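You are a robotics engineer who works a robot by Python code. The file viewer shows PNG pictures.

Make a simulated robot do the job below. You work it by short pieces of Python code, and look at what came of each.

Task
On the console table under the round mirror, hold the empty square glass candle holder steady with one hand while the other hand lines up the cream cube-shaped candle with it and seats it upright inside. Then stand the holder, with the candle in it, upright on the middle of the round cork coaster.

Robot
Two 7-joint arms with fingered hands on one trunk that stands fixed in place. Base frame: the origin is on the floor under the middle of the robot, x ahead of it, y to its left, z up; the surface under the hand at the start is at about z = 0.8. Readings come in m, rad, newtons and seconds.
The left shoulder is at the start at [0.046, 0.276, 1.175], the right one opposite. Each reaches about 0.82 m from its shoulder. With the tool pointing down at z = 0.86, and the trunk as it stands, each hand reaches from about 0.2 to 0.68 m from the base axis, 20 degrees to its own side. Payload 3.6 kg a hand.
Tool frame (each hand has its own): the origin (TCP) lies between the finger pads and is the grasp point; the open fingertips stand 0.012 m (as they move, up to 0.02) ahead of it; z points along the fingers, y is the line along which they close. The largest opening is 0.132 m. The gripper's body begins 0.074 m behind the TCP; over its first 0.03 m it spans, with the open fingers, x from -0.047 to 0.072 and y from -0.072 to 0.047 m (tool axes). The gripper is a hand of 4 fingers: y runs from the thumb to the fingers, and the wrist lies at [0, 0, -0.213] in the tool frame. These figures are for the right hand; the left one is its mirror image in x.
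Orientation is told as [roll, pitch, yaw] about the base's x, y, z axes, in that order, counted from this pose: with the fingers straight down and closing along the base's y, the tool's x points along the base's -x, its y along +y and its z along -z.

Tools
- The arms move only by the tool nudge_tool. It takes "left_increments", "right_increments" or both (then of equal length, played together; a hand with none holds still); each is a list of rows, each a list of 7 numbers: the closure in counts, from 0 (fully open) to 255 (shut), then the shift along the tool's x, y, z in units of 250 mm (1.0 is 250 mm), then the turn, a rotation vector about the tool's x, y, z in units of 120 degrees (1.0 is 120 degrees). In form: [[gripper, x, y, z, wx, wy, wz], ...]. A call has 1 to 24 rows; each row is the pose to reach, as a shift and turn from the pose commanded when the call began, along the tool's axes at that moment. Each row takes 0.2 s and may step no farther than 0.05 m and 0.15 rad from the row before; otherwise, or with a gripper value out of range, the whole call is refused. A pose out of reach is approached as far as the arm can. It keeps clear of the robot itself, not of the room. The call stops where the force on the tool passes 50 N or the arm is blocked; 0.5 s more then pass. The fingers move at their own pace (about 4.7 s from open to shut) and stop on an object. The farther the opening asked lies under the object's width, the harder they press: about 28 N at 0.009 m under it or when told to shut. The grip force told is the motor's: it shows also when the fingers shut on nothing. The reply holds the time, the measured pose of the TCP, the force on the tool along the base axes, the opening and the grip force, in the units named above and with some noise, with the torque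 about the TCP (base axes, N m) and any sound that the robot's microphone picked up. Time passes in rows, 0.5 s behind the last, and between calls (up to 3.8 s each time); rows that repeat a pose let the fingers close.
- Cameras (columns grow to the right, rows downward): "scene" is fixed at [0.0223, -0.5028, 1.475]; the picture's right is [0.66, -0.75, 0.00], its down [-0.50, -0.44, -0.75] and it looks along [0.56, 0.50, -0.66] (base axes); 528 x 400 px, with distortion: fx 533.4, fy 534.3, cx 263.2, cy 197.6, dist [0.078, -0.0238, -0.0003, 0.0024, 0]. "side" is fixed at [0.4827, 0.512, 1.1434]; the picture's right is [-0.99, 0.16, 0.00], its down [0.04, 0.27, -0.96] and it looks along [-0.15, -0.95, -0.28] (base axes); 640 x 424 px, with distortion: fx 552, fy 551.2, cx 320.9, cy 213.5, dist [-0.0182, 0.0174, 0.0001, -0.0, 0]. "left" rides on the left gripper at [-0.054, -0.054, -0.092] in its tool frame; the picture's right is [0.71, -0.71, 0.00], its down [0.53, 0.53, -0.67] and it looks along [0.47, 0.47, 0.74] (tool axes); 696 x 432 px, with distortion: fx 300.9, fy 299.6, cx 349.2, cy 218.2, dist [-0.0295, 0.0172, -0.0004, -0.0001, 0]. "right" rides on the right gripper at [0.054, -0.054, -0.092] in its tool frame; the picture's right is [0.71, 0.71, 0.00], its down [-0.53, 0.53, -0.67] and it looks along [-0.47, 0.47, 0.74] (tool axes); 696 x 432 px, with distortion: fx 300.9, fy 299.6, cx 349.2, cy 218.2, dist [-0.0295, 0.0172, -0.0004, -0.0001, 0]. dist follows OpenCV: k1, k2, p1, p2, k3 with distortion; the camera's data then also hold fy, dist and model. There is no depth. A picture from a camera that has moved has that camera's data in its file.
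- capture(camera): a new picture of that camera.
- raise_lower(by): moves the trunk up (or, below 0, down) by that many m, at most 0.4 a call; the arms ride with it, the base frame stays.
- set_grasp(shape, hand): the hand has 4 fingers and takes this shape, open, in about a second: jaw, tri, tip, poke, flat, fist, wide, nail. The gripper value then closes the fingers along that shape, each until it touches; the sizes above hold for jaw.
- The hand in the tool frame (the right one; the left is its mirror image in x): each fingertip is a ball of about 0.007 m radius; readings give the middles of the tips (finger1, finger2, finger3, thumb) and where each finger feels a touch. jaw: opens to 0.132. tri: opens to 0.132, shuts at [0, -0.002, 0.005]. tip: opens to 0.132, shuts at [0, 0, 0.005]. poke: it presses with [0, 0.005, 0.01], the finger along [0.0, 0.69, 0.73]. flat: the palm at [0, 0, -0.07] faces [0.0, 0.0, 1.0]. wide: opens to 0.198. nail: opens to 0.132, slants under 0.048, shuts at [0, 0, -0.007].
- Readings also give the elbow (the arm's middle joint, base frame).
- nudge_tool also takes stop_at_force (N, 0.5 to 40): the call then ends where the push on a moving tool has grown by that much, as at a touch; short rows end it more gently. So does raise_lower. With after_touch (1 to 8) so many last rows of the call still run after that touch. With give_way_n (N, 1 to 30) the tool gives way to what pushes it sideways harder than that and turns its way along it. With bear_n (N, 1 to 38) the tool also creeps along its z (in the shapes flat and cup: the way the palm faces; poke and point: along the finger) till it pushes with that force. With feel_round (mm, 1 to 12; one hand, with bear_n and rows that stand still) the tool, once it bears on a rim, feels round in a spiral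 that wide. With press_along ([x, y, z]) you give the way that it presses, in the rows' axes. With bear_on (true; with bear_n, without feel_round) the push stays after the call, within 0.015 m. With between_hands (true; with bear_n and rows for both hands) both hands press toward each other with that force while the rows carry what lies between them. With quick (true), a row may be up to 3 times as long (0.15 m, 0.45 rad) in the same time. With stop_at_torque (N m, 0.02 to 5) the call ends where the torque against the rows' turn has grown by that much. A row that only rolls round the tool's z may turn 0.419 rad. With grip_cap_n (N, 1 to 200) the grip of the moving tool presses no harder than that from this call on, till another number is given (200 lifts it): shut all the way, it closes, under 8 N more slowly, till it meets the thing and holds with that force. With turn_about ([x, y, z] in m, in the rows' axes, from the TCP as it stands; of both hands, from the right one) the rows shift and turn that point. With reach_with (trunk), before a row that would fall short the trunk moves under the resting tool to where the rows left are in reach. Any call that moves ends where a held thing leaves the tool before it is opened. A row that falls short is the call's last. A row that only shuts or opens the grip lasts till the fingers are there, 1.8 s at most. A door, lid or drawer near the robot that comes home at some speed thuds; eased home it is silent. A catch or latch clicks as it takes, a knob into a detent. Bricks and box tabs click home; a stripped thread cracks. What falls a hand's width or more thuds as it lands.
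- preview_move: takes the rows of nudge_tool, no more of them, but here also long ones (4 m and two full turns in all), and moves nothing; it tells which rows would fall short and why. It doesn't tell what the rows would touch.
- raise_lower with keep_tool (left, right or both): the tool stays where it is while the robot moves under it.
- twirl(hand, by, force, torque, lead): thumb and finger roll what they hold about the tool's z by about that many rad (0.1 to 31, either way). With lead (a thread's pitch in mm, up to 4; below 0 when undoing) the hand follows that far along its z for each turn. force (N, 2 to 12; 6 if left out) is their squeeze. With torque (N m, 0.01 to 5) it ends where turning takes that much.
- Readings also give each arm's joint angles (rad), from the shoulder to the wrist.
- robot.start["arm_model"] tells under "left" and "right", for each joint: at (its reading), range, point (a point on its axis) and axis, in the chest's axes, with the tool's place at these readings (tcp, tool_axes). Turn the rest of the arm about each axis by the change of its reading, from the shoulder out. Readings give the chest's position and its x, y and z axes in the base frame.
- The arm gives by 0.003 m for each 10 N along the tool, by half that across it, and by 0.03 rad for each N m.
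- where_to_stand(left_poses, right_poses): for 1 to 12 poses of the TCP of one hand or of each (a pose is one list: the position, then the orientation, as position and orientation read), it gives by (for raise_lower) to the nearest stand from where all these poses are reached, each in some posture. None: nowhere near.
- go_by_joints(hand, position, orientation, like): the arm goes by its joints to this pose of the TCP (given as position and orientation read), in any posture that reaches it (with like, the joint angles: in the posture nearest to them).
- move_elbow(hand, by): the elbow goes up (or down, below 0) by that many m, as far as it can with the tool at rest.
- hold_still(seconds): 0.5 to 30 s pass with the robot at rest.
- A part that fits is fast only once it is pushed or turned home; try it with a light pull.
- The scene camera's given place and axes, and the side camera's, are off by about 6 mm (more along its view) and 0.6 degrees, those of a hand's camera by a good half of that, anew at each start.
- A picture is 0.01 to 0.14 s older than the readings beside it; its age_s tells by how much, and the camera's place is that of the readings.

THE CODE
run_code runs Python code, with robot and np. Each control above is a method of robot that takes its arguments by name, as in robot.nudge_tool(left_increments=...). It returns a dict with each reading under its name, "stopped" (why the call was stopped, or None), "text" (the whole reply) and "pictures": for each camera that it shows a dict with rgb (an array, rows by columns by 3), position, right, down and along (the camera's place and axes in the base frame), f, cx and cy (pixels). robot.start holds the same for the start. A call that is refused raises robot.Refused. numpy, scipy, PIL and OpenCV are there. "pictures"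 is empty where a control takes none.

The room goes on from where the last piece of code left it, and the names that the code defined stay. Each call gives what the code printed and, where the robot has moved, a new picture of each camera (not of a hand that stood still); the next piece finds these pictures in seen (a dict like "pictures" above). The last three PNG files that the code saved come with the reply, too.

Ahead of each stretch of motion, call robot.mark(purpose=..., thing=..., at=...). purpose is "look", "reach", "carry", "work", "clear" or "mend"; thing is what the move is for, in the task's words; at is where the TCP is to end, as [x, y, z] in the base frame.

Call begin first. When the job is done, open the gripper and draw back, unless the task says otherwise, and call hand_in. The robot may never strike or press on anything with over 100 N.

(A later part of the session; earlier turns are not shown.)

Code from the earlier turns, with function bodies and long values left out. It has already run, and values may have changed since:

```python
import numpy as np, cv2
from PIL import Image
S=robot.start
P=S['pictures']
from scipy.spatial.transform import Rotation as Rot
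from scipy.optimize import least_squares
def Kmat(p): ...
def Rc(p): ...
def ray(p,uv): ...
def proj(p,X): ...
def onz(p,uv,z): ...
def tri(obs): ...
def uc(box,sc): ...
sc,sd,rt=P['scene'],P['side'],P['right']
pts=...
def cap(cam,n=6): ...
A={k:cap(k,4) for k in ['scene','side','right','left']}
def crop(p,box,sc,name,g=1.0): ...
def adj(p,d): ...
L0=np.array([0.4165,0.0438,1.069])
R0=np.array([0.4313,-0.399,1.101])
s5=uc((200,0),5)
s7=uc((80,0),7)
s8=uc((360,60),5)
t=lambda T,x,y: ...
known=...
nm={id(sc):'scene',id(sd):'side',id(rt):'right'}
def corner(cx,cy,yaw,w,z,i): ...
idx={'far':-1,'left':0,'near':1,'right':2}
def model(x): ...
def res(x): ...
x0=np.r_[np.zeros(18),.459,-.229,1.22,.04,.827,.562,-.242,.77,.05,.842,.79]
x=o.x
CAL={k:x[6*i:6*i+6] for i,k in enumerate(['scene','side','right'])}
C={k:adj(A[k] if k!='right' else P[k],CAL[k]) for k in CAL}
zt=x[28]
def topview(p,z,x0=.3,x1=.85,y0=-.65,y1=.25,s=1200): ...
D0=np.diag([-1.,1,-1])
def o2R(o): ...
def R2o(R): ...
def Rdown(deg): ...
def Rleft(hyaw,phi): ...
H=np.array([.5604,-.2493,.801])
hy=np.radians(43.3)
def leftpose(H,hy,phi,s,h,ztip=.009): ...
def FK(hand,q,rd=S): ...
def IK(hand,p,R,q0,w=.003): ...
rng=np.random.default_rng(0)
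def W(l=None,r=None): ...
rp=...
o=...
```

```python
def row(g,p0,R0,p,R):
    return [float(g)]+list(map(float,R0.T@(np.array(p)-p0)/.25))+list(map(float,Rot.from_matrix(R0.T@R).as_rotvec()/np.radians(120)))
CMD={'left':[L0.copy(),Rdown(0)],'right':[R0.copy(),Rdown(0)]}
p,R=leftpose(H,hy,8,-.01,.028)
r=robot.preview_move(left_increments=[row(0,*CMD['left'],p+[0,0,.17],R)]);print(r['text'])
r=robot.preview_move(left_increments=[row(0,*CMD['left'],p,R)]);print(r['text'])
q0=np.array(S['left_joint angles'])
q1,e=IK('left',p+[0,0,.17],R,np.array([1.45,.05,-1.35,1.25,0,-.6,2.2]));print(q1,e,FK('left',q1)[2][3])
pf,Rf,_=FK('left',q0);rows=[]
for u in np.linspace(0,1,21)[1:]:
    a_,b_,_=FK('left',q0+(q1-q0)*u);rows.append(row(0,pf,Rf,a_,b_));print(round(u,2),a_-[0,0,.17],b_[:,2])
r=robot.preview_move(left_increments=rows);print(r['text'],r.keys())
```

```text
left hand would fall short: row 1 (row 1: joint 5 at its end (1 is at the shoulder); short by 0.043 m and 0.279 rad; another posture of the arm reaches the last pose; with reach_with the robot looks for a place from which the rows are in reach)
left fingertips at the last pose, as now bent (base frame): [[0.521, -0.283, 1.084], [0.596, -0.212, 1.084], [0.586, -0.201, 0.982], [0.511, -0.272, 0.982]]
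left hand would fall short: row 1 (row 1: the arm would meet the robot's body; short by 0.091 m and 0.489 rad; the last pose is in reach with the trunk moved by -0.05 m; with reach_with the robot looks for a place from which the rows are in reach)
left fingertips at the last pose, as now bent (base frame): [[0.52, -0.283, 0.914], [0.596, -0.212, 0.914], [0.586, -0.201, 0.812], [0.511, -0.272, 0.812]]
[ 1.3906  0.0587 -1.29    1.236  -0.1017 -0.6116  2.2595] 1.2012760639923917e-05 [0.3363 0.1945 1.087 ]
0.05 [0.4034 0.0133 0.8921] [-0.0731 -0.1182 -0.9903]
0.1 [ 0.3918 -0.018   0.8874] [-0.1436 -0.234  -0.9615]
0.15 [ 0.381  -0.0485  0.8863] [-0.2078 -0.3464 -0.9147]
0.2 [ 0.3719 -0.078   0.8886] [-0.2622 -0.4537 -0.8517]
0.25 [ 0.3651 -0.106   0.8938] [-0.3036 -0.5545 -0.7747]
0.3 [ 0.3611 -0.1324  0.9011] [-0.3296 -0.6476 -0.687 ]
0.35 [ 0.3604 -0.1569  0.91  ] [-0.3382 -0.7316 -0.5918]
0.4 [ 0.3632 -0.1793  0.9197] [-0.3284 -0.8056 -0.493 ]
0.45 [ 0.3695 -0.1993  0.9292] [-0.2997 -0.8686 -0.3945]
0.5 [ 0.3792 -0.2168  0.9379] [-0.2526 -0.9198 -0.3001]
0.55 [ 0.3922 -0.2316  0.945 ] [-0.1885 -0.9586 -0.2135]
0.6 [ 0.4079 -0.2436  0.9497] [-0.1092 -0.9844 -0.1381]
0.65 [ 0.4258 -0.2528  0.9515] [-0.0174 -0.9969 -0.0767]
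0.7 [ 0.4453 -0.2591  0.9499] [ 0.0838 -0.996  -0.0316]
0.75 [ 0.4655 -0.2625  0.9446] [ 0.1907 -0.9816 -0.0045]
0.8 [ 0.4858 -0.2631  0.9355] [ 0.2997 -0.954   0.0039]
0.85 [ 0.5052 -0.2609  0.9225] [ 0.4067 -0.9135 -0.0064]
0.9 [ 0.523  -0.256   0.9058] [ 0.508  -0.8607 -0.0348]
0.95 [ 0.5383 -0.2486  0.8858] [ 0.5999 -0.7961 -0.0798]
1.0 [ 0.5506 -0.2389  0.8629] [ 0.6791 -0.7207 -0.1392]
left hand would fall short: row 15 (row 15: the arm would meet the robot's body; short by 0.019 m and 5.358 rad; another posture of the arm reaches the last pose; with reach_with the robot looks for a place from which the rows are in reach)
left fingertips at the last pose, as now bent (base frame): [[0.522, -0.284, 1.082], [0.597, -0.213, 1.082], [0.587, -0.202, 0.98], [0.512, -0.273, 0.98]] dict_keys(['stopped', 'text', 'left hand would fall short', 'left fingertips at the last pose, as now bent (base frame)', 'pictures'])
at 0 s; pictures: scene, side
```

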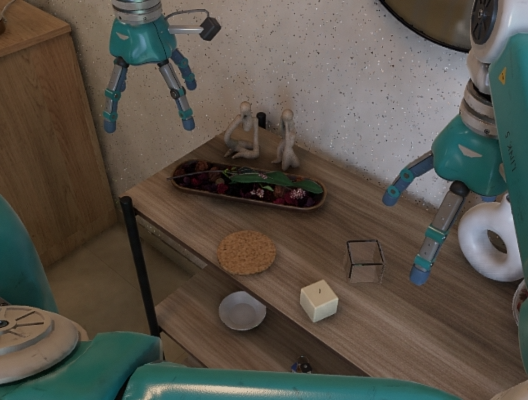

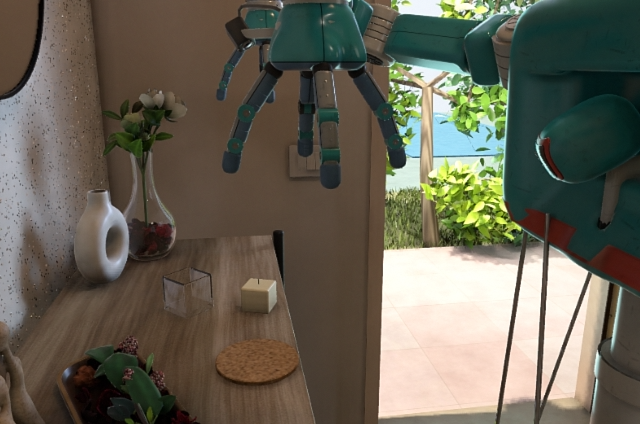

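```python
robot.mark(purpose="reach",thing="cream cube-shaped candle",at=[0.458,-0.238,0.84])
r=robot.raise_lower(by=-0.15);print(r['text'])
r=robot.set_grasp(shape='tip',hand='right');print(r['text']);last=r
```

```text
time: 2.3
left_position: [0.4159, 0.0447, 0.9196]
left_orientation: [0.0, -0.002, -0.001]
left_contact_force: [0.7, 0.4, 0.1]
left_torque: [0.01, -0.01, -0.02]
left_opening: 0.1319
left_finger_force: 0.0
left_shape: jaw
left_fingertips: [[-0.0729, -0.0001, 0.0048], [-0.0002, 0.073, 0.005], [0.0733, 0.0003, 0.0048], [-0.0003, -0.0728, 0.005]]
left_joint angles: [1.768, 0.623, -1.101, 1.73, -1.372, 1.747, -0.059]
left_elbow: [0.3695, 0.3275, 1.0788]
right_position: [0.4311, -0.3994, 0.9521]
right_orientation: [0.0, -0.001, -0.001]
right_contact_force: [-0.3, 0.8, -0.3]
right_torque: [-0.02, -0.01, 0.02]
right_opening: 0.1316
right_finger_force: 0.0
right_shape: jaw
right_fingertips: [[0.0725, -0.0004, 0.0049], [-0.0002, 0.0724, 0.0049], [-0.072, -0.0001, 0.0038], [0.0004, -0.0725, 0.0053]]
right_joint angles: [1.243, 1.456, -0.627, 1.815, -1.356, 1.95, 2.288]
right_elbow: [0.2123, -0.5514, 1.053]
trunk travel left (down, up): [-0.279, 0.397]
chest position: [0.0251, -0.0005, 0.9998]
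chest axes: [[0.9935, -0.0004, -0.114], [0.0004, 1.0, 0.0001], [0.114, -0.0001, 0.9935]]
time: 3.2
left_position: [0.416, 0.0447, 0.9191]
left_orientation: [0.0, 0.0, -0.001]
left_contact_force: [0.3, -0.4, 0.1]
left_torque: [0.0, 0.0, 0.01]
left_opening: 0.1319
left_finger_force: 0.1
left_shape: jaw
left_fingertips: [[-0.0729, -0.0001, 0.0048], [-0.0002, 0.073, 0.005], [0.0733, 0.0003, 0.0048], [-0.0003, -0.0728, 0.005]]
left_joint angles: [1.768, 0.621, -1.101, 1.728, -1.372, 1.747, -0.061]
left_elbow: [0.371, 0.3258, 1.0768]
right_position: [0.4322, -0.3987, 0.9511]
right_orientation: [0.0, 0.001, -0.001]
right_contact_force: [0.3, 1.2, 0.2]
right_torque: [0.0, 0.0, 0.0]
right_opening: 0.1317
right_finger_force: 0.0
right_shape: tip
right_fingertips: [[0.0952, 0.0003, -0.0075], [-0.0002, 0.0724, 0.0049], [-0.095, 0.0002, -0.008], [0.0004, -0.0725, 0.0053]]
right_joint angles: [1.241, 1.454, -0.627, 1.815, -1.358, 1.95, 2.288]
right_elbow: [0.2123, -0.5514, 1.053]
trunk travel left (down, up): [-0.279, 0.397]
chest position: [0.0249, -0.0005, 0.9998]
chest axes: [[0.9935, -0.0003, -0.1138], [0.0003, 1.0, 0.0], [0.1138, -0.0001, 0.9935]]
at 3 s; pictures: scene, right, left, side
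```

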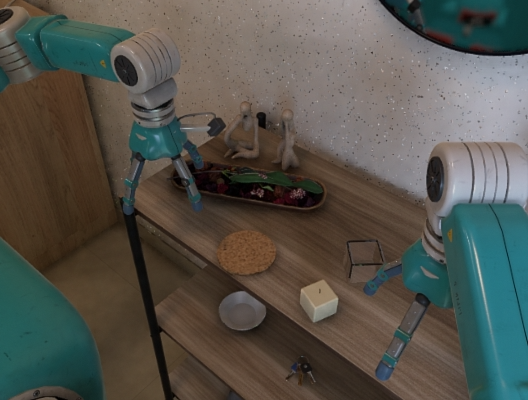

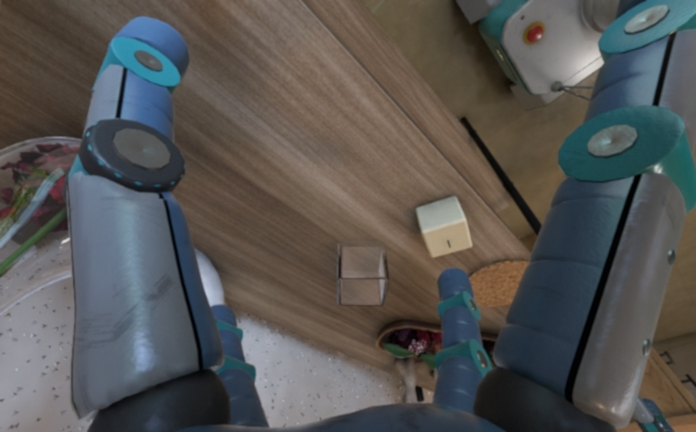

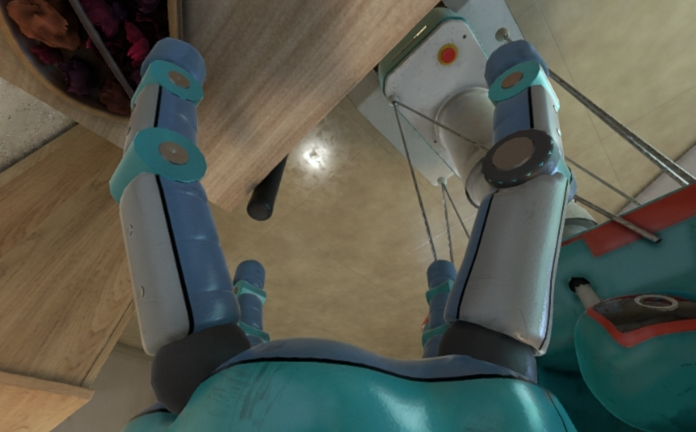

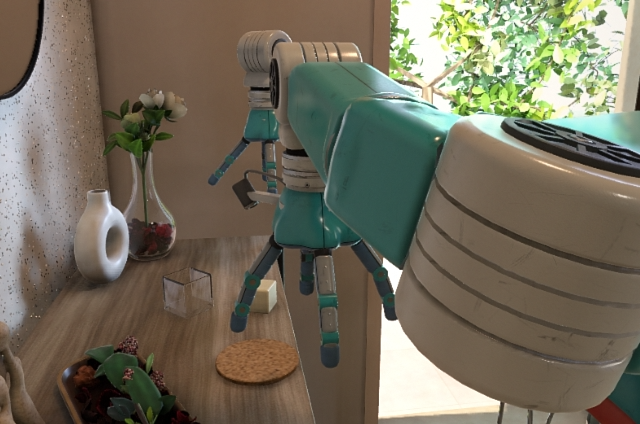

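```python
P1={k:dict(v) for k,v in seen.items()};RD1=last
CMD['left'][0]=L0-[0,0,.15];CMD['right'][0]=R0-[0,0,.15]
GR={'left':0,'right':0}
def cnt(op): return 255*(1-op/.132)
def ss(u): return u*u*(3-2*u)
def path(hand,p1,R1=None,g=None,n=None,via=None,vmax=.03,gramp=False):
    p0,Ra=CMD[hand];R1=Ra if R1 is None else R1;g0=GR[hand];g=g0 if g is None else g
    ctrl=[p0]+[np.array(v,float) for v in (via or [])]+[np.array(p1,float)]
    rv=Rot.from_matrix(R1@Ra.T).as_rotvec()
    def bez(u):
        c=list(ctrl)
        while len(c)>1: c=[c[i]*(1-u)+c[i+1]*u for i in range(len(c)-1)]
        return c[0]
    if n is None:
        for n in range(2,25):
            us=ss(np.linspace(0,1,n+1))
            if np.max(np.linalg.norm(np.diff([bez(u) for u in us],axis=0),axis=1))<=vmax and np.max(np.diff(us))*np.linalg.norm(rv)<=.14: break
    return [((g0+(g-g0)*u) if gramp else g,bez(u),Rot.from_rotvec(rv*u).as_matrix()@Ra) for u in ss(np.linspace(0,1,n+1))[1:]]
def rowsof(hand,pl): return [row(g,*CMD[hand],p,R) for g,p,R in pl]
def prev(**pl): return robot.preview_move(**{h+'_increments':rowsof(h,v) for h,v in pl.items()})['text']
def go(left=None,right=None,**kw):
    global last
    pl={h:v for h,v in (('left',left),('right',right)) if v}
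    r=robot.nudge_tool(**{h+'_increments':rowsof(h,v) for h,v in pl.items()},**kw);last=r
    for h,v in pl.items():
        GR[h]=v[-1][0]
        CMD[h]=[np.array(v[-1][1]),v[-1][2]] if not r['stopped'] else [np.array(r[h+'_position']),o2R(r[h+'_orientation'])]
    print(r['stopped']);print(r['text']);return r
pl=path('right',[.4577,-.238,.878],Rdown(68.6),g=cnt(.066),via=[[.455,-.25,.945]])
t_=prev(right=pl);print(len(pl),t_)
if 'short' not in t_: go(right=pl)
```

```text
13 every row is in reach
right fingertips at the last pose, as now bent (base frame): [[0.422, -0.326, 0.888], [0.39, -0.211, 0.875], [0.492, -0.149, 0.888], [0.525, -0.264, 0.875]]
None
time: 6.7
left_position: [0.4164, 0.0449, 0.9194]
left_orientation: [0.0, 0.0, -0.001]
left_contact_force: [0.2, -0.2, 0.5]
left_torque: [-0.02, -0.03, 0.0]
left_opening: 0.1319
left_finger_force: 0.0
left_shape: jaw
left_fingertips: [[-0.0729, -0.0001, 0.0048], [-0.0002, 0.073, 0.005], [0.0733, 0.0003, 0.0048], [-0.0003, -0.0728, 0.005]]
left_joint angles: [1.765, 0.621, -1.103, 1.73, -1.374, 1.745, -0.061]
left_elbow: [0.3706, 0.3245, 1.0795]
right_position: [0.4573, -0.2385, 0.8795]
right_orientation: [0.005, 0.001, 1.196]
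right_contact_force: [-0.1, -0.3, 0.2]
right_torque: [-0.01, 0.04, -0.01]
right_opening: 0.066
right_finger_force: 0.1
right_shape: tip
right_fingertips: [[0.097, -0.0003, -0.0093], [0.001, 0.0403, 0.005], [-0.0971, -0.0003, -0.0104], [0.0004, -0.0396, 0.0047]]
right_joint angles: [1.482, 1.11, -1.03, 1.878, -1.435, 1.728, 1.478]
right_elbow: [0.302, -0.4758, 1.0445]
right joints allow a turn about the tool's z of: [1.571, -4.363]
trunk travel left (down, up): [-0.279, 0.397]
chest position: [0.0245, -0.0002, 1.002]
chest axes: [[0.9936, -0.0001, -0.1126], [0.0001, 1.0, 0.0001], [0.1126, -0.0001, 0.9936]]
at 7 s; pictures: scene, right, side
```

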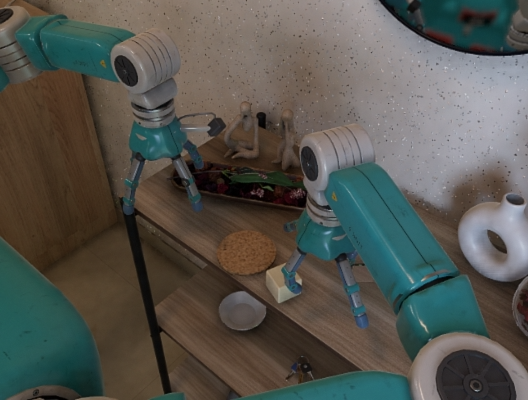

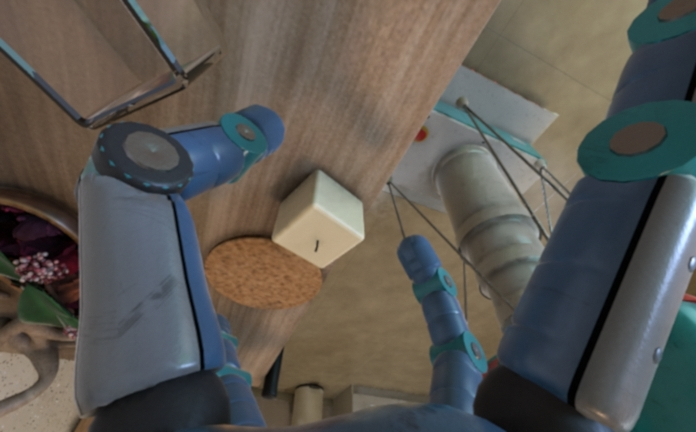

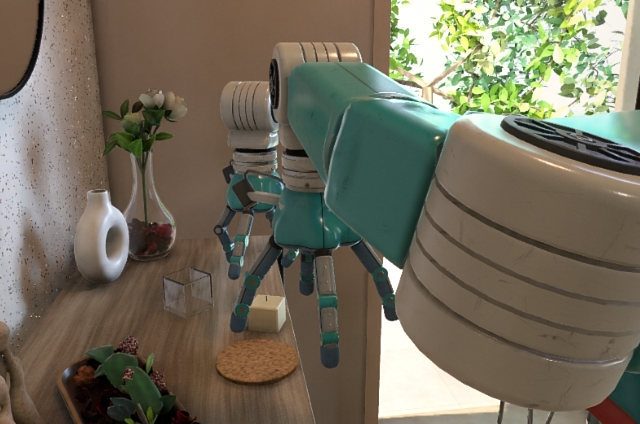

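```python
P2={k:cap(k,3) for k in ['scene','side','right']};RD2=last
crop(P2['scene'],(245,240,335,320),11,'a.png',.8)
crop(P2['side'],(205,200,305,345),7,'b.png',.8)
crop(P2['right'],(260,160,380,280),8,'c.png',.9)
print({k:v for k,v in P2['right'].items() if k!='rgb'})
print({k:v for k,v in P1['right'].items() if k!='rgb'})
```

```text
{'position': array([ 0.4874, -0.3093,  0.9705]), 'right': array([-0.9174, -0.3979,  0.0045]), 'down': array([-0.2924,  0.6819,  0.6704]), 'along': array([-0.2698,  0.6138, -0.742 ]), 'f': 300.9, 'cx': 349.2, 'cy': 218.2, 'fy': 299.6, 'dist': array([-0.0295,  0.0172, -0.0004, -0.0001,  0.    ]), 'model': 'radial', 'age_s': 0.115, 't': None}
{'position': array([ 0.3771, -0.4532,  1.0416]), 'right': array([-0.7072,  0.707 ,  0.0009]), 'down': array([0.5269, 0.5262, 0.6674]), 'along': array([ 0.4714,  0.4724, -0.7447]), 'f': 300.9, 'cx': 349.2, 'cy': 218.2, 'fy': 299.6, 'dist': array([-0.0295,  0.0172, -0.0004, -0.0001,  0.    ]), 'model': 'radial', 'age_s': 0.123}
at 7 s; pictures: a.png, b.png, c.png
```

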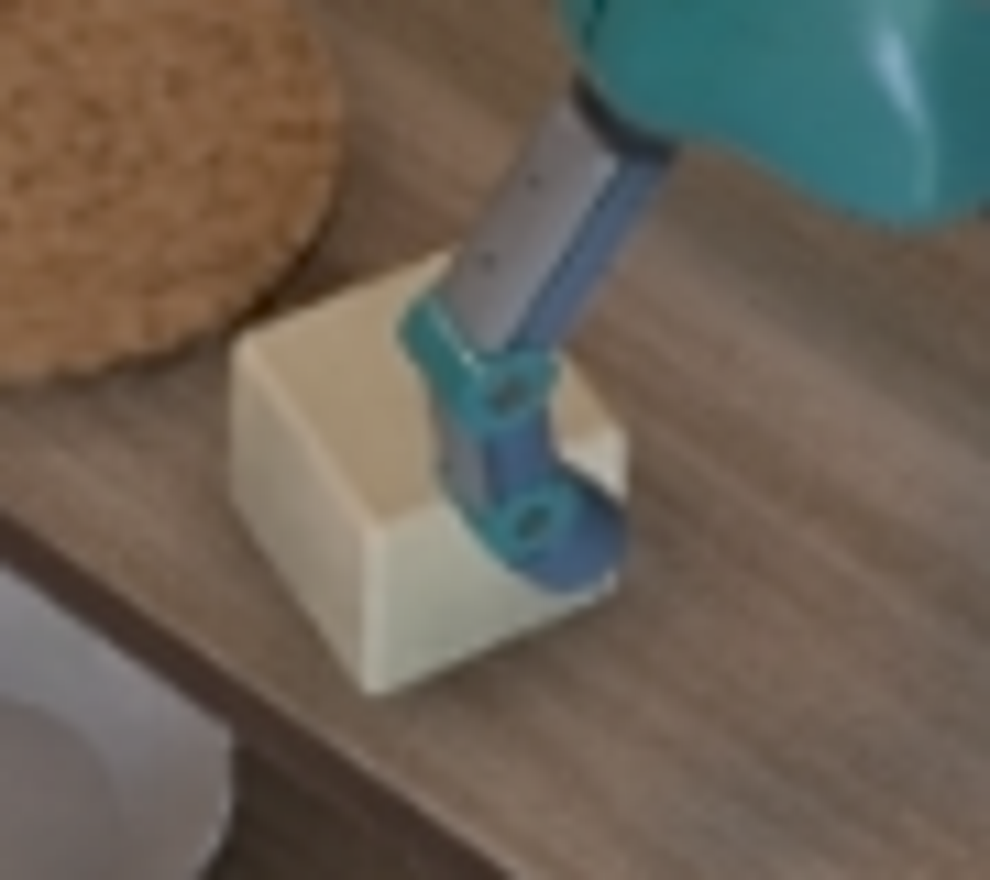

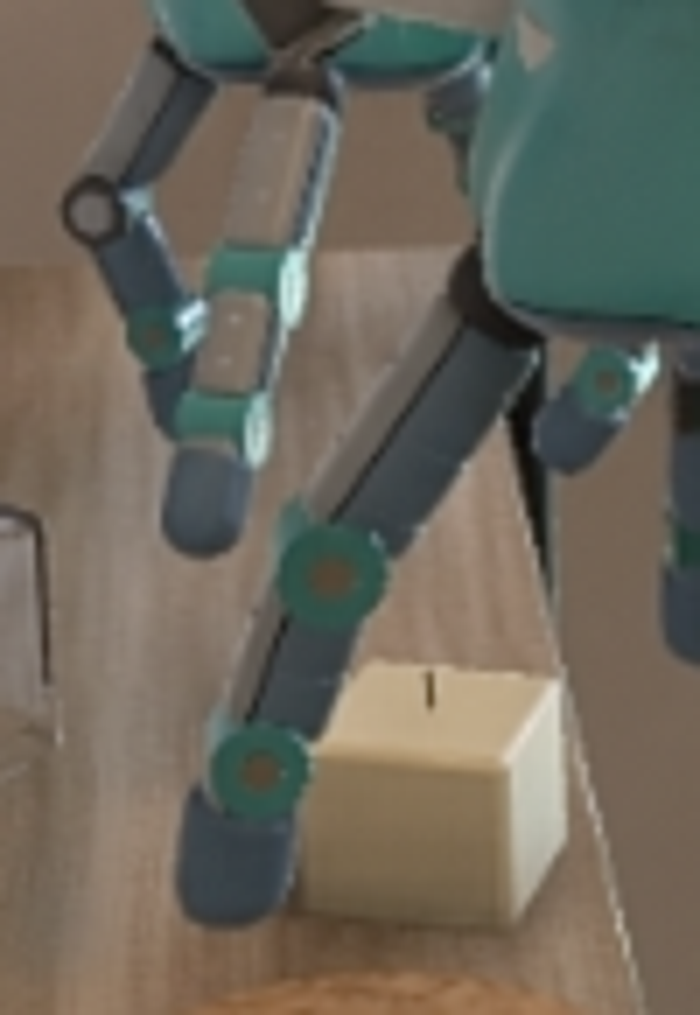

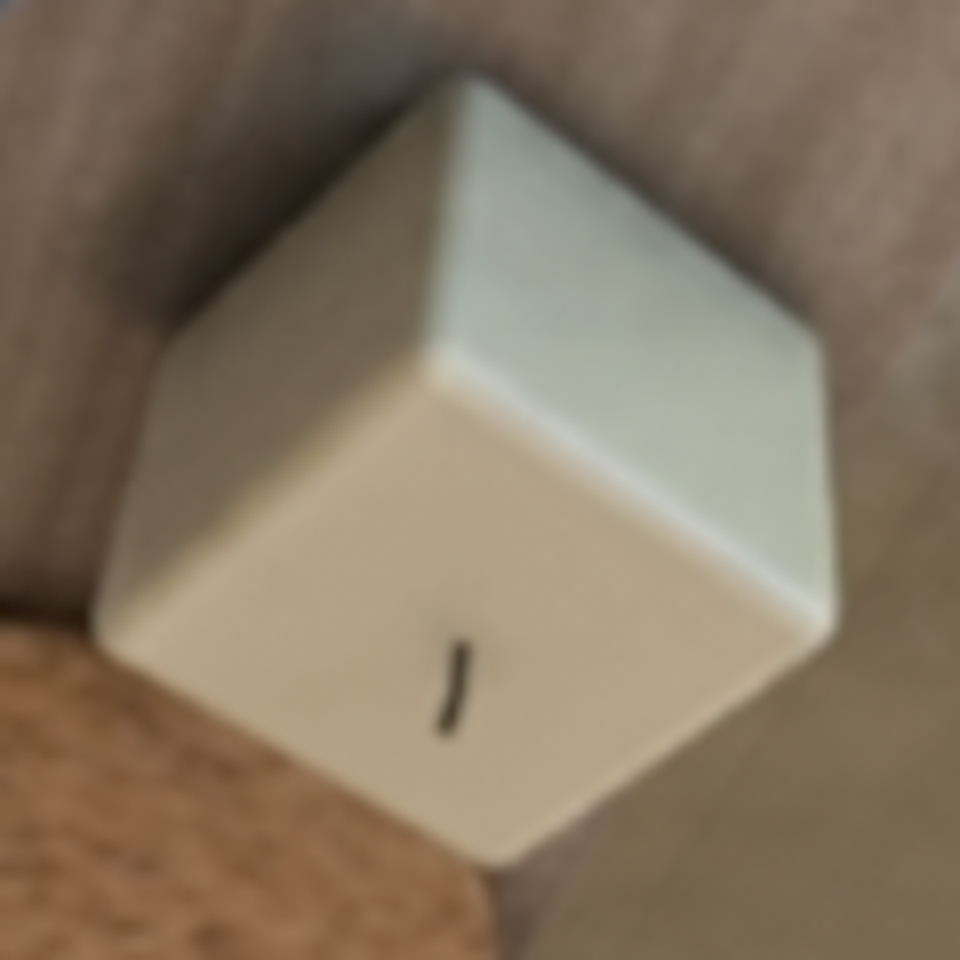

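```python
def toolpose(p,hand='right'):
    sx=1 if hand=='right' else -1
    al=np.array([-.4726*sx,.4726,.7438]);al/=np.linalg.norm(al);ri=np.array([1,sx,0])/2**.5;dn=np.cross(al,ri)
    Rt=Rc(p).T@np.array([ri,dn,al]);Rt=Rot.from_matrix(Rt).as_matrix()
    return np.array(p['position'])-Rt@np.array([.054*sx,-.054,-.092]),Rt
for p in [P['right'],P1['right'],P2['right']]: print(toolpose(p)[0],R2o(toolpose(p)[1]))
print([toolpose(robot.capture(camera='right')['pictures']['right'])[0] for i in range(3)])
def ballsil(p,X,r=.007):
    d=X-p['position'];L=np.linalg.norm(d);d/=L;u=np.cross(d,[.3,.2,1]);u/=np.linalg.norm(u);v=np.cross(d,u)
    return proj(p,[X+r*(np.cos(t)*u+np.sin(t)*v) for t in np.linspace(0,6.283,30)])
def overlay(p,polys,box,sc,name,g=.8):
    im=Image.fromarray((255*(p['rgb']/255.)**g).astype(np.uint8)).crop(box); im=np.array(im.resize((im.width*sc,im.height*sc),Image.BICUBIC))
    for q in polys:
        q=((np.array(q)-box[:2]+.5)*sc-.5).round().astype(np.int32);cv2.polylines(im,[q],False,(255,0,0),1,cv2.LINE_AA)
    Image.fromarray(im).save(name)
for p,rd,n in [(A['right'],S,'a.png'),(P2['right'],RD2,'b.png')]:
    T,Rt=toolpose(p);overlay(p,[ballsil(p,T+Rt@np.array(f)) for f in rd['right_fingertips']],(100,0,600,330),3,n)
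crop(P1['right'],(325,185,485,315),7,'c.png',.9)
```

```text
[ 0.4312 -0.3995  1.0992] [ 0.0003  0.0001 -0.0011]
[ 0.431  -0.3992  0.9495] [-0.0003  0.0015  0.0001]
[ 0.4565 -0.2392  0.8787] [0.0051 0.0012 1.1946]
[array([ 0.4565, -0.2392,  0.8787]), array([ 0.4565, -0.2392,  0.8787]), array([ 0.4565, -0.2392,  0.8787])]
at 7 s; pictures: a.png, b.png, c.png
```

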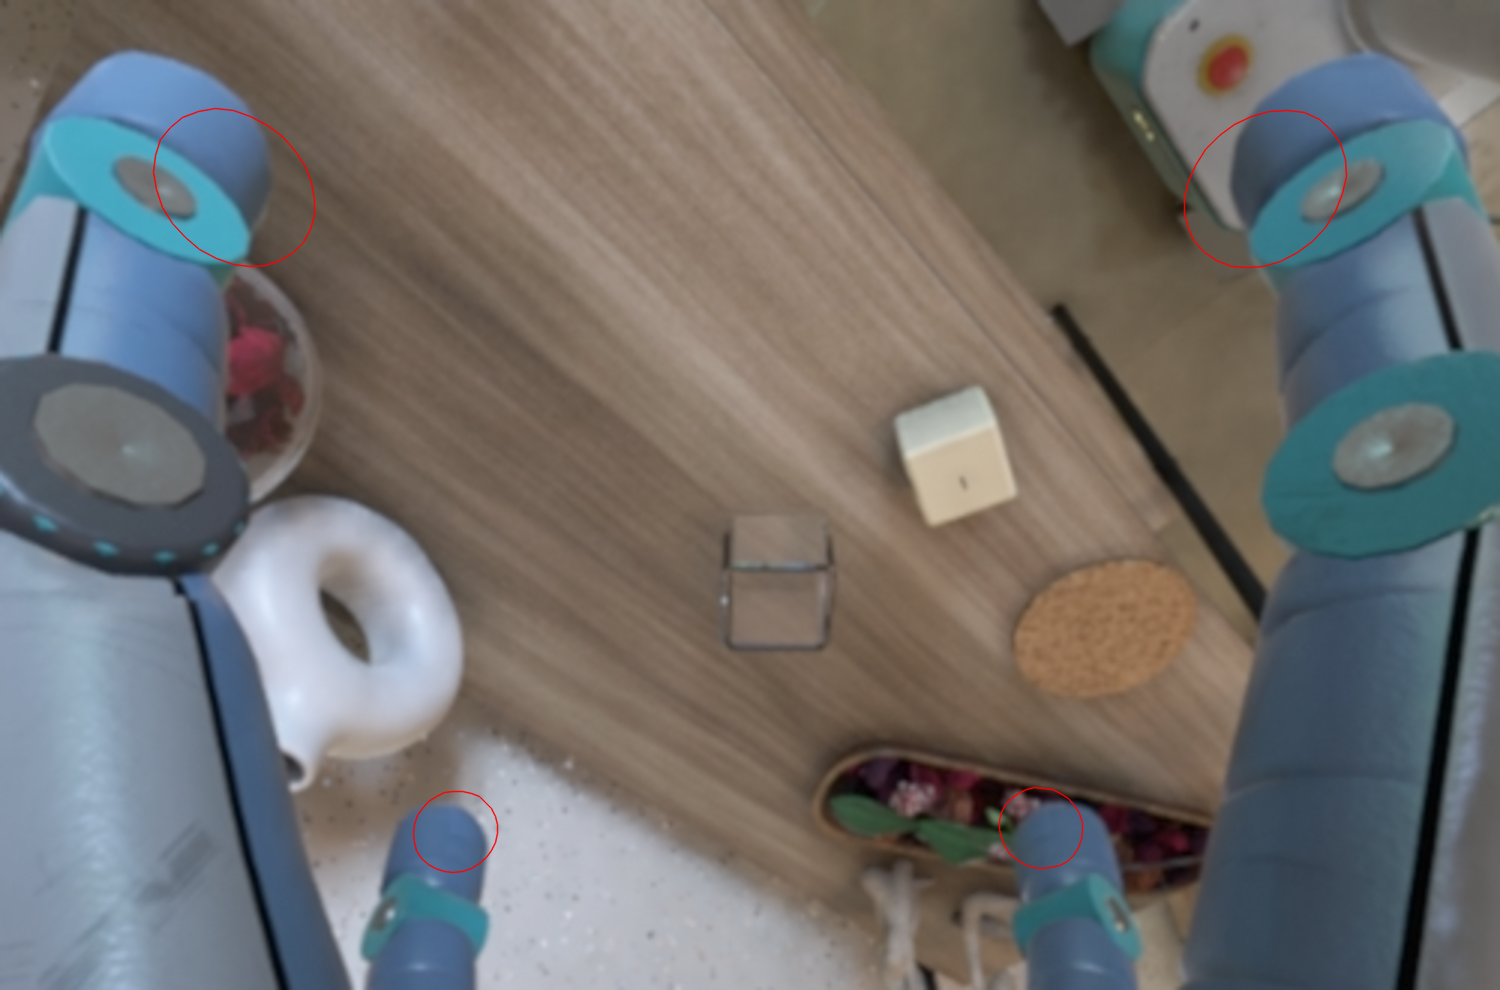

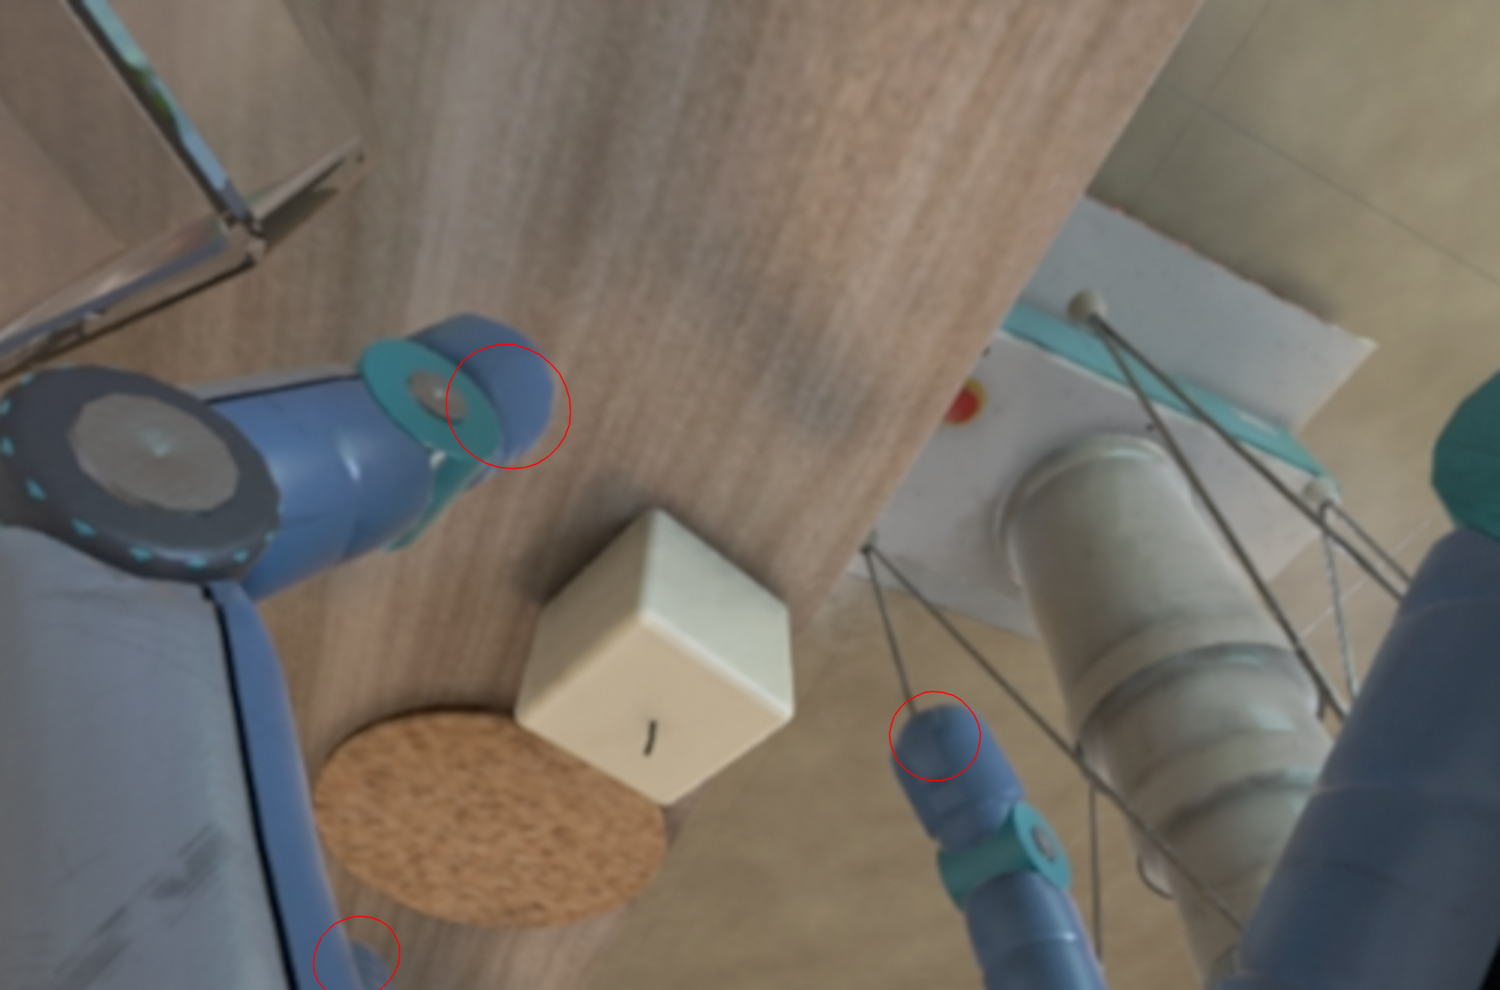

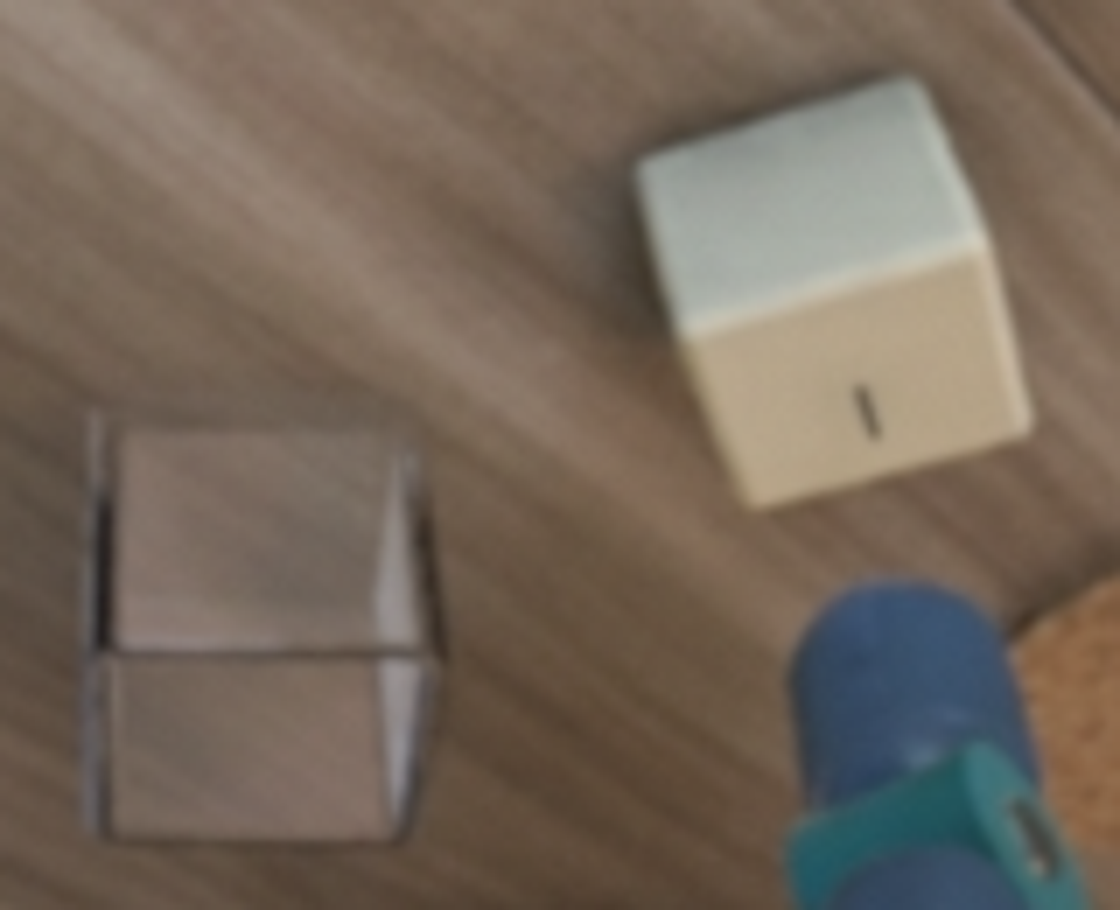

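```python
def handcam(p,m,dp=np.zeros(3),hand='right'):
    T,Rt=toolpose(p,hand);return adj(p,np.r_[Rt@m[:3]+dp,Rt@m[3:6]])
OBS=[] # view, point key, uv, sigma
for k,o_ in pts.items():
    for p,uv in o_: OBS.append(({'scene':'scene','side':'side','right':'r0'}[nm[id(p)]],k,uv,.5 if k[0]=='c' else .8))
u1=uc((325,185),7)
for k,uv in dict(c_wick=(860,388),c_near=(983,243),c_left=(1033,432),c_far=(753,513),c_right=(685,335),cb_near=(915,70),cb_right=(635,165),h_near=(438,657),h_left=(403,838),h_far=(95,836),h_right=(97,657)).items(): OBS.append(('r1',k,u1(*uv),.5 if k[0]=='c' else .8))
u2=uc((260,160),8)
for k,uv in dict(d_wick=(461,645),d_near=(838,622),d_left=(495,872),d_far=(95,632),d_right=(438,360),db_right=(472,66),db_near=(820,340),db_far=(163,352)).items(): OBS.append(('r2',k,u2(*uv),.6))
u3=uc((245,240),11)
for k,uv in dict(d_near=(377,530),d_left=(233,342),d_right=(628,432),db_near=(372,698),db_left=(232,500)).items(): OBS.append(('scene',k,u3(*uv),.5))
u4=uc((205,200),7)
for k,uv in dict(d_wick=(431,708),d_near=(562,679),d_left=(507,766),d_right=(366,661),db_left=(511,927),db_near=(567,835)).items(): OBS.append(('side',k,u4(*uv),.5))
u5=uc((100,0),3)
OBS.append(('r2','h_near',u5(247,240),2.))
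TIPS=[('r0',u5(185,140),S['right_fingertips'][3]),('r0',u5(1315,142),S['right_fingertips'][0]),('r0',u5(1058,844),S['right_fingertips'][1]),('r0',u5(443,846),S['right_fingertips'][2]),
('r2',u5(487,388),RD2['right_fingertips'][3]),('r2',u5(942,750),RD2['right_fingertips'][1])]
VW={'r0':P['right'],'r1':P1['right'],'r2':P2['right']}
known2=[('side',u4(203,517),2),('side',u4(567,441),1),('scene',u3(572,540),1)]
def unpack(x):
    return dict(scene=x[0:6],side=x[6:12],m=x[12:18],c=x[18:21],d=x[21:24],cw=x[24],cz=x[25],h=x[26:29],hw=x[29],hz=x[30],zt=x[31],dp=x[32:41].reshape(3,3),tz=x[41],dl=x[42:45])
def pt(U,k):
    pre,n=k.split('_');o=U[pre[0]];w,z=(U['hw'],U['hz']) if pre[0]=='h' else (U['cw'],U['cz'])
    if n=='wick': return np.array([o[0],o[1],z+.0003])
    return corner(*o,w,U['zt'] if len(pre)==2 else z,idx[n])
def cams(U):
    Cc={k:adj(P[k],U[k]) for k in ['scene','side']}
    for i,k in enumerate(VW): Cc[k]=handcam(VW[k],U['m'],U['dp'][i])
    return Cc
def res(x):
    U=unpack(x);Cc=cams(U);r=[]
    for k,s in [('scene',1),('side',1),('m',.6)]: r+=list(U[k][:3]/(.005*s))+list(U[k][3:]/(.008*s))
    r+=list(U['dp'].ravel()/.0008)+[U['tz']/.002]+list(U['dl']/.001)
    for k,uv,X in known: r+=list((proj(Cc[k],X+[0,0,U['tz']]+(U['dl'] if X[1]>-.2 else 0))[0]-uv)/1.2)
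    T,Rt=toolpose(VW['r2'])
    for k,uv,i in known2: r+=list((proj(Cc[k],T+U['dp'][2]+Rt@RD2['right_fingertips'][i]+[0,0,U['tz']])[0]-uv)/1.2)
    for v,uv,f in TIPS:
        T,Rt=toolpose(VW[v]);r+=list((proj(Cc[v],T+U['dp'][int(v[1])]+Rt@f+[0,0,U['tz']])[0]-uv)/(4 if uv[1]<200 else 2))
    for v,k,uv,s in OBS: r+=list((proj(Cc[v],pt(U,k))[0]-uv)/s)
    return np.array(r)
x0=np.r_[np.zeros(18),.458,-.238,1.2,.45,-.17,1.2,.04,.837,.56,-.249,.75,.048,.85,.8,np.zeros(13)]
o=least_squares(res,x0,x_scale=.001);U=unpack(o.x);E=unpack(np.sqrt(np.diag(np.linalg.inv(o.jac.T@o.jac))))
for k in U: print(k,U[k],E[k])
print(np.degrees([U['c'][2],U['d'][2],U['h'][2]]),np.sqrt(np.mean(o.fun**2)),np.abs(o.fun).max())
```

```text
scene [ 0.0053  0.0032 -0.001  -0.0071 -0.0001 -0.0073] [0.0023 0.0019 0.0024 0.0026 0.0029 0.003 ]
side [ 0.0017 -0.0003  0.0051 -0.013   0.0039  0.0028] [0.002  0.0025 0.0023 0.0026 0.0029 0.0028]
m [-0.0041  0.0032  0.005  -0.0014  0.0036 -0.0016] [0.0006 0.0006 0.0016 0.0026 0.0026 0.003 ]
c [ 0.4586 -0.2383  1.2051] [0.0006 0.0007 0.0058]
d [ 0.4506 -0.1766  1.2079] [0.0007 0.0007 0.0057]
cw 0.03969461623956304 0.00018517168523574657
cz 0.8388634162910243 0.0017921230675859846
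h [ 0.5609 -0.2494  0.7605] [0.0008 0.0008 0.0086]
hw 0.048019153808030166 0.00040677728522831605
hz 0.8528799643823144 0.001840990771446584
zt 0.8042203695297592 0.0018615293080379307
dp [[-0.0005 -0.0005 -0.0002]
 [-0.0002  0.0005  0.    ]
 [ 0.0006  0.0005  0.    ]] [[0.0006 0.0006 0.0007]
 [0.0005 0.0006 0.0006]
 [0.0006 0.0006 0.0006]]
tz 0.0015717885787622382 0.001544216520007283
dl [-0.0003 -0.0002  0.0001] [0.0008 0.0009 0.0008]
[69.0487 69.2069 43.572 ] 0.730624767826227 2.4892138472024783
at 7 s; pictures: none, as the robot has not moved
```

```python
robot.mark(purpose="reach",thing="cream cube-shaped candle",at=[0.4506,-0.1766,0.838])
pl=path('right',[.4508,-.1764,.8375],Rdown(69.2),g=cnt(.06),via=[[.4508,-.178,.878],[.4508,-.1764,.868]],n=9)
t_=prev(right=pl);print(len(pl),t_)
if 'short' not in t_: go(right=pl)
P3={k:cap(k,3) for k in ['scene','side','right']};RD3=last
crop(P3['scene'],(235,225,335,320),10,'a.png',.8)
crop(P3['side'],(215,250,315,345),10,'b.png',.8)
crop(P3['right'],(210,70,470,300),4,'c.png',.9)
```

```text
9 every row is in reach
right fingertips at the last pose, as now bent (base frame): [[0.415, -0.267, 0.849], [0.413, -0.162, 0.834], [0.484, -0.085, 0.849], [0.487, -0.19, 0.834]]
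None
time: 9.0
left_position: [0.4164, 0.0449, 0.9194]
left_orientation: [0.0, 0.0, -0.001]
left_contact_force: [0.4, -0.5, -0.4]
left_torque: [0.03, -0.01, -0.01]
left_opening: 0.1319
left_finger_force: 0.1
left_shape: jaw
left_fingertips: [[-0.0729, -0.0001, 0.0048], [-0.0002, 0.073, 0.005], [0.0733, 0.0003, 0.0048], [-0.0003, -0.0728, 0.005]]
left_joint angles: [1.765, 0.621, -1.103, 1.73, -1.374, 1.745, -0.061]
left_elbow: [0.3706, 0.3245, 1.0795]
right_position: [0.45, -0.1765, 0.8403]
right_orientation: [0.002, -0.002, 1.204]
right_contact_force: [0.6, 0.7, -0.8]
right_torque: [-0.02, -0.04, -0.04]
right_opening: 0.06
right_finger_force: 0.2
right_shape: tip
right_fingertips: [[0.0955, -0.0005, -0.0079], [0.0003, 0.0372, 0.0055], [-0.095, 0.0001, -0.0081], [0.0002, -0.0358, 0.005]]
right_joint angles: [1.471, 0.946, -1.089, 1.894, -1.52, 1.67, 1.623]
right_elbow: [0.3309, -0.4389, 1.026]
right joints allow a turn about the tool's z of: [1.396, -4.538]
trunk travel left (down, up): [-0.279, 0.397]
chest position: [0.0246, -0.0001, 1.002]
chest axes: [[0.9936, 0.0, -0.1127], [0.0, 1.0, 0.0], [0.1127, 0.0, 0.9936]]
at 9 s; pictures: scene, right, side, a.png, b.png, c.png
```

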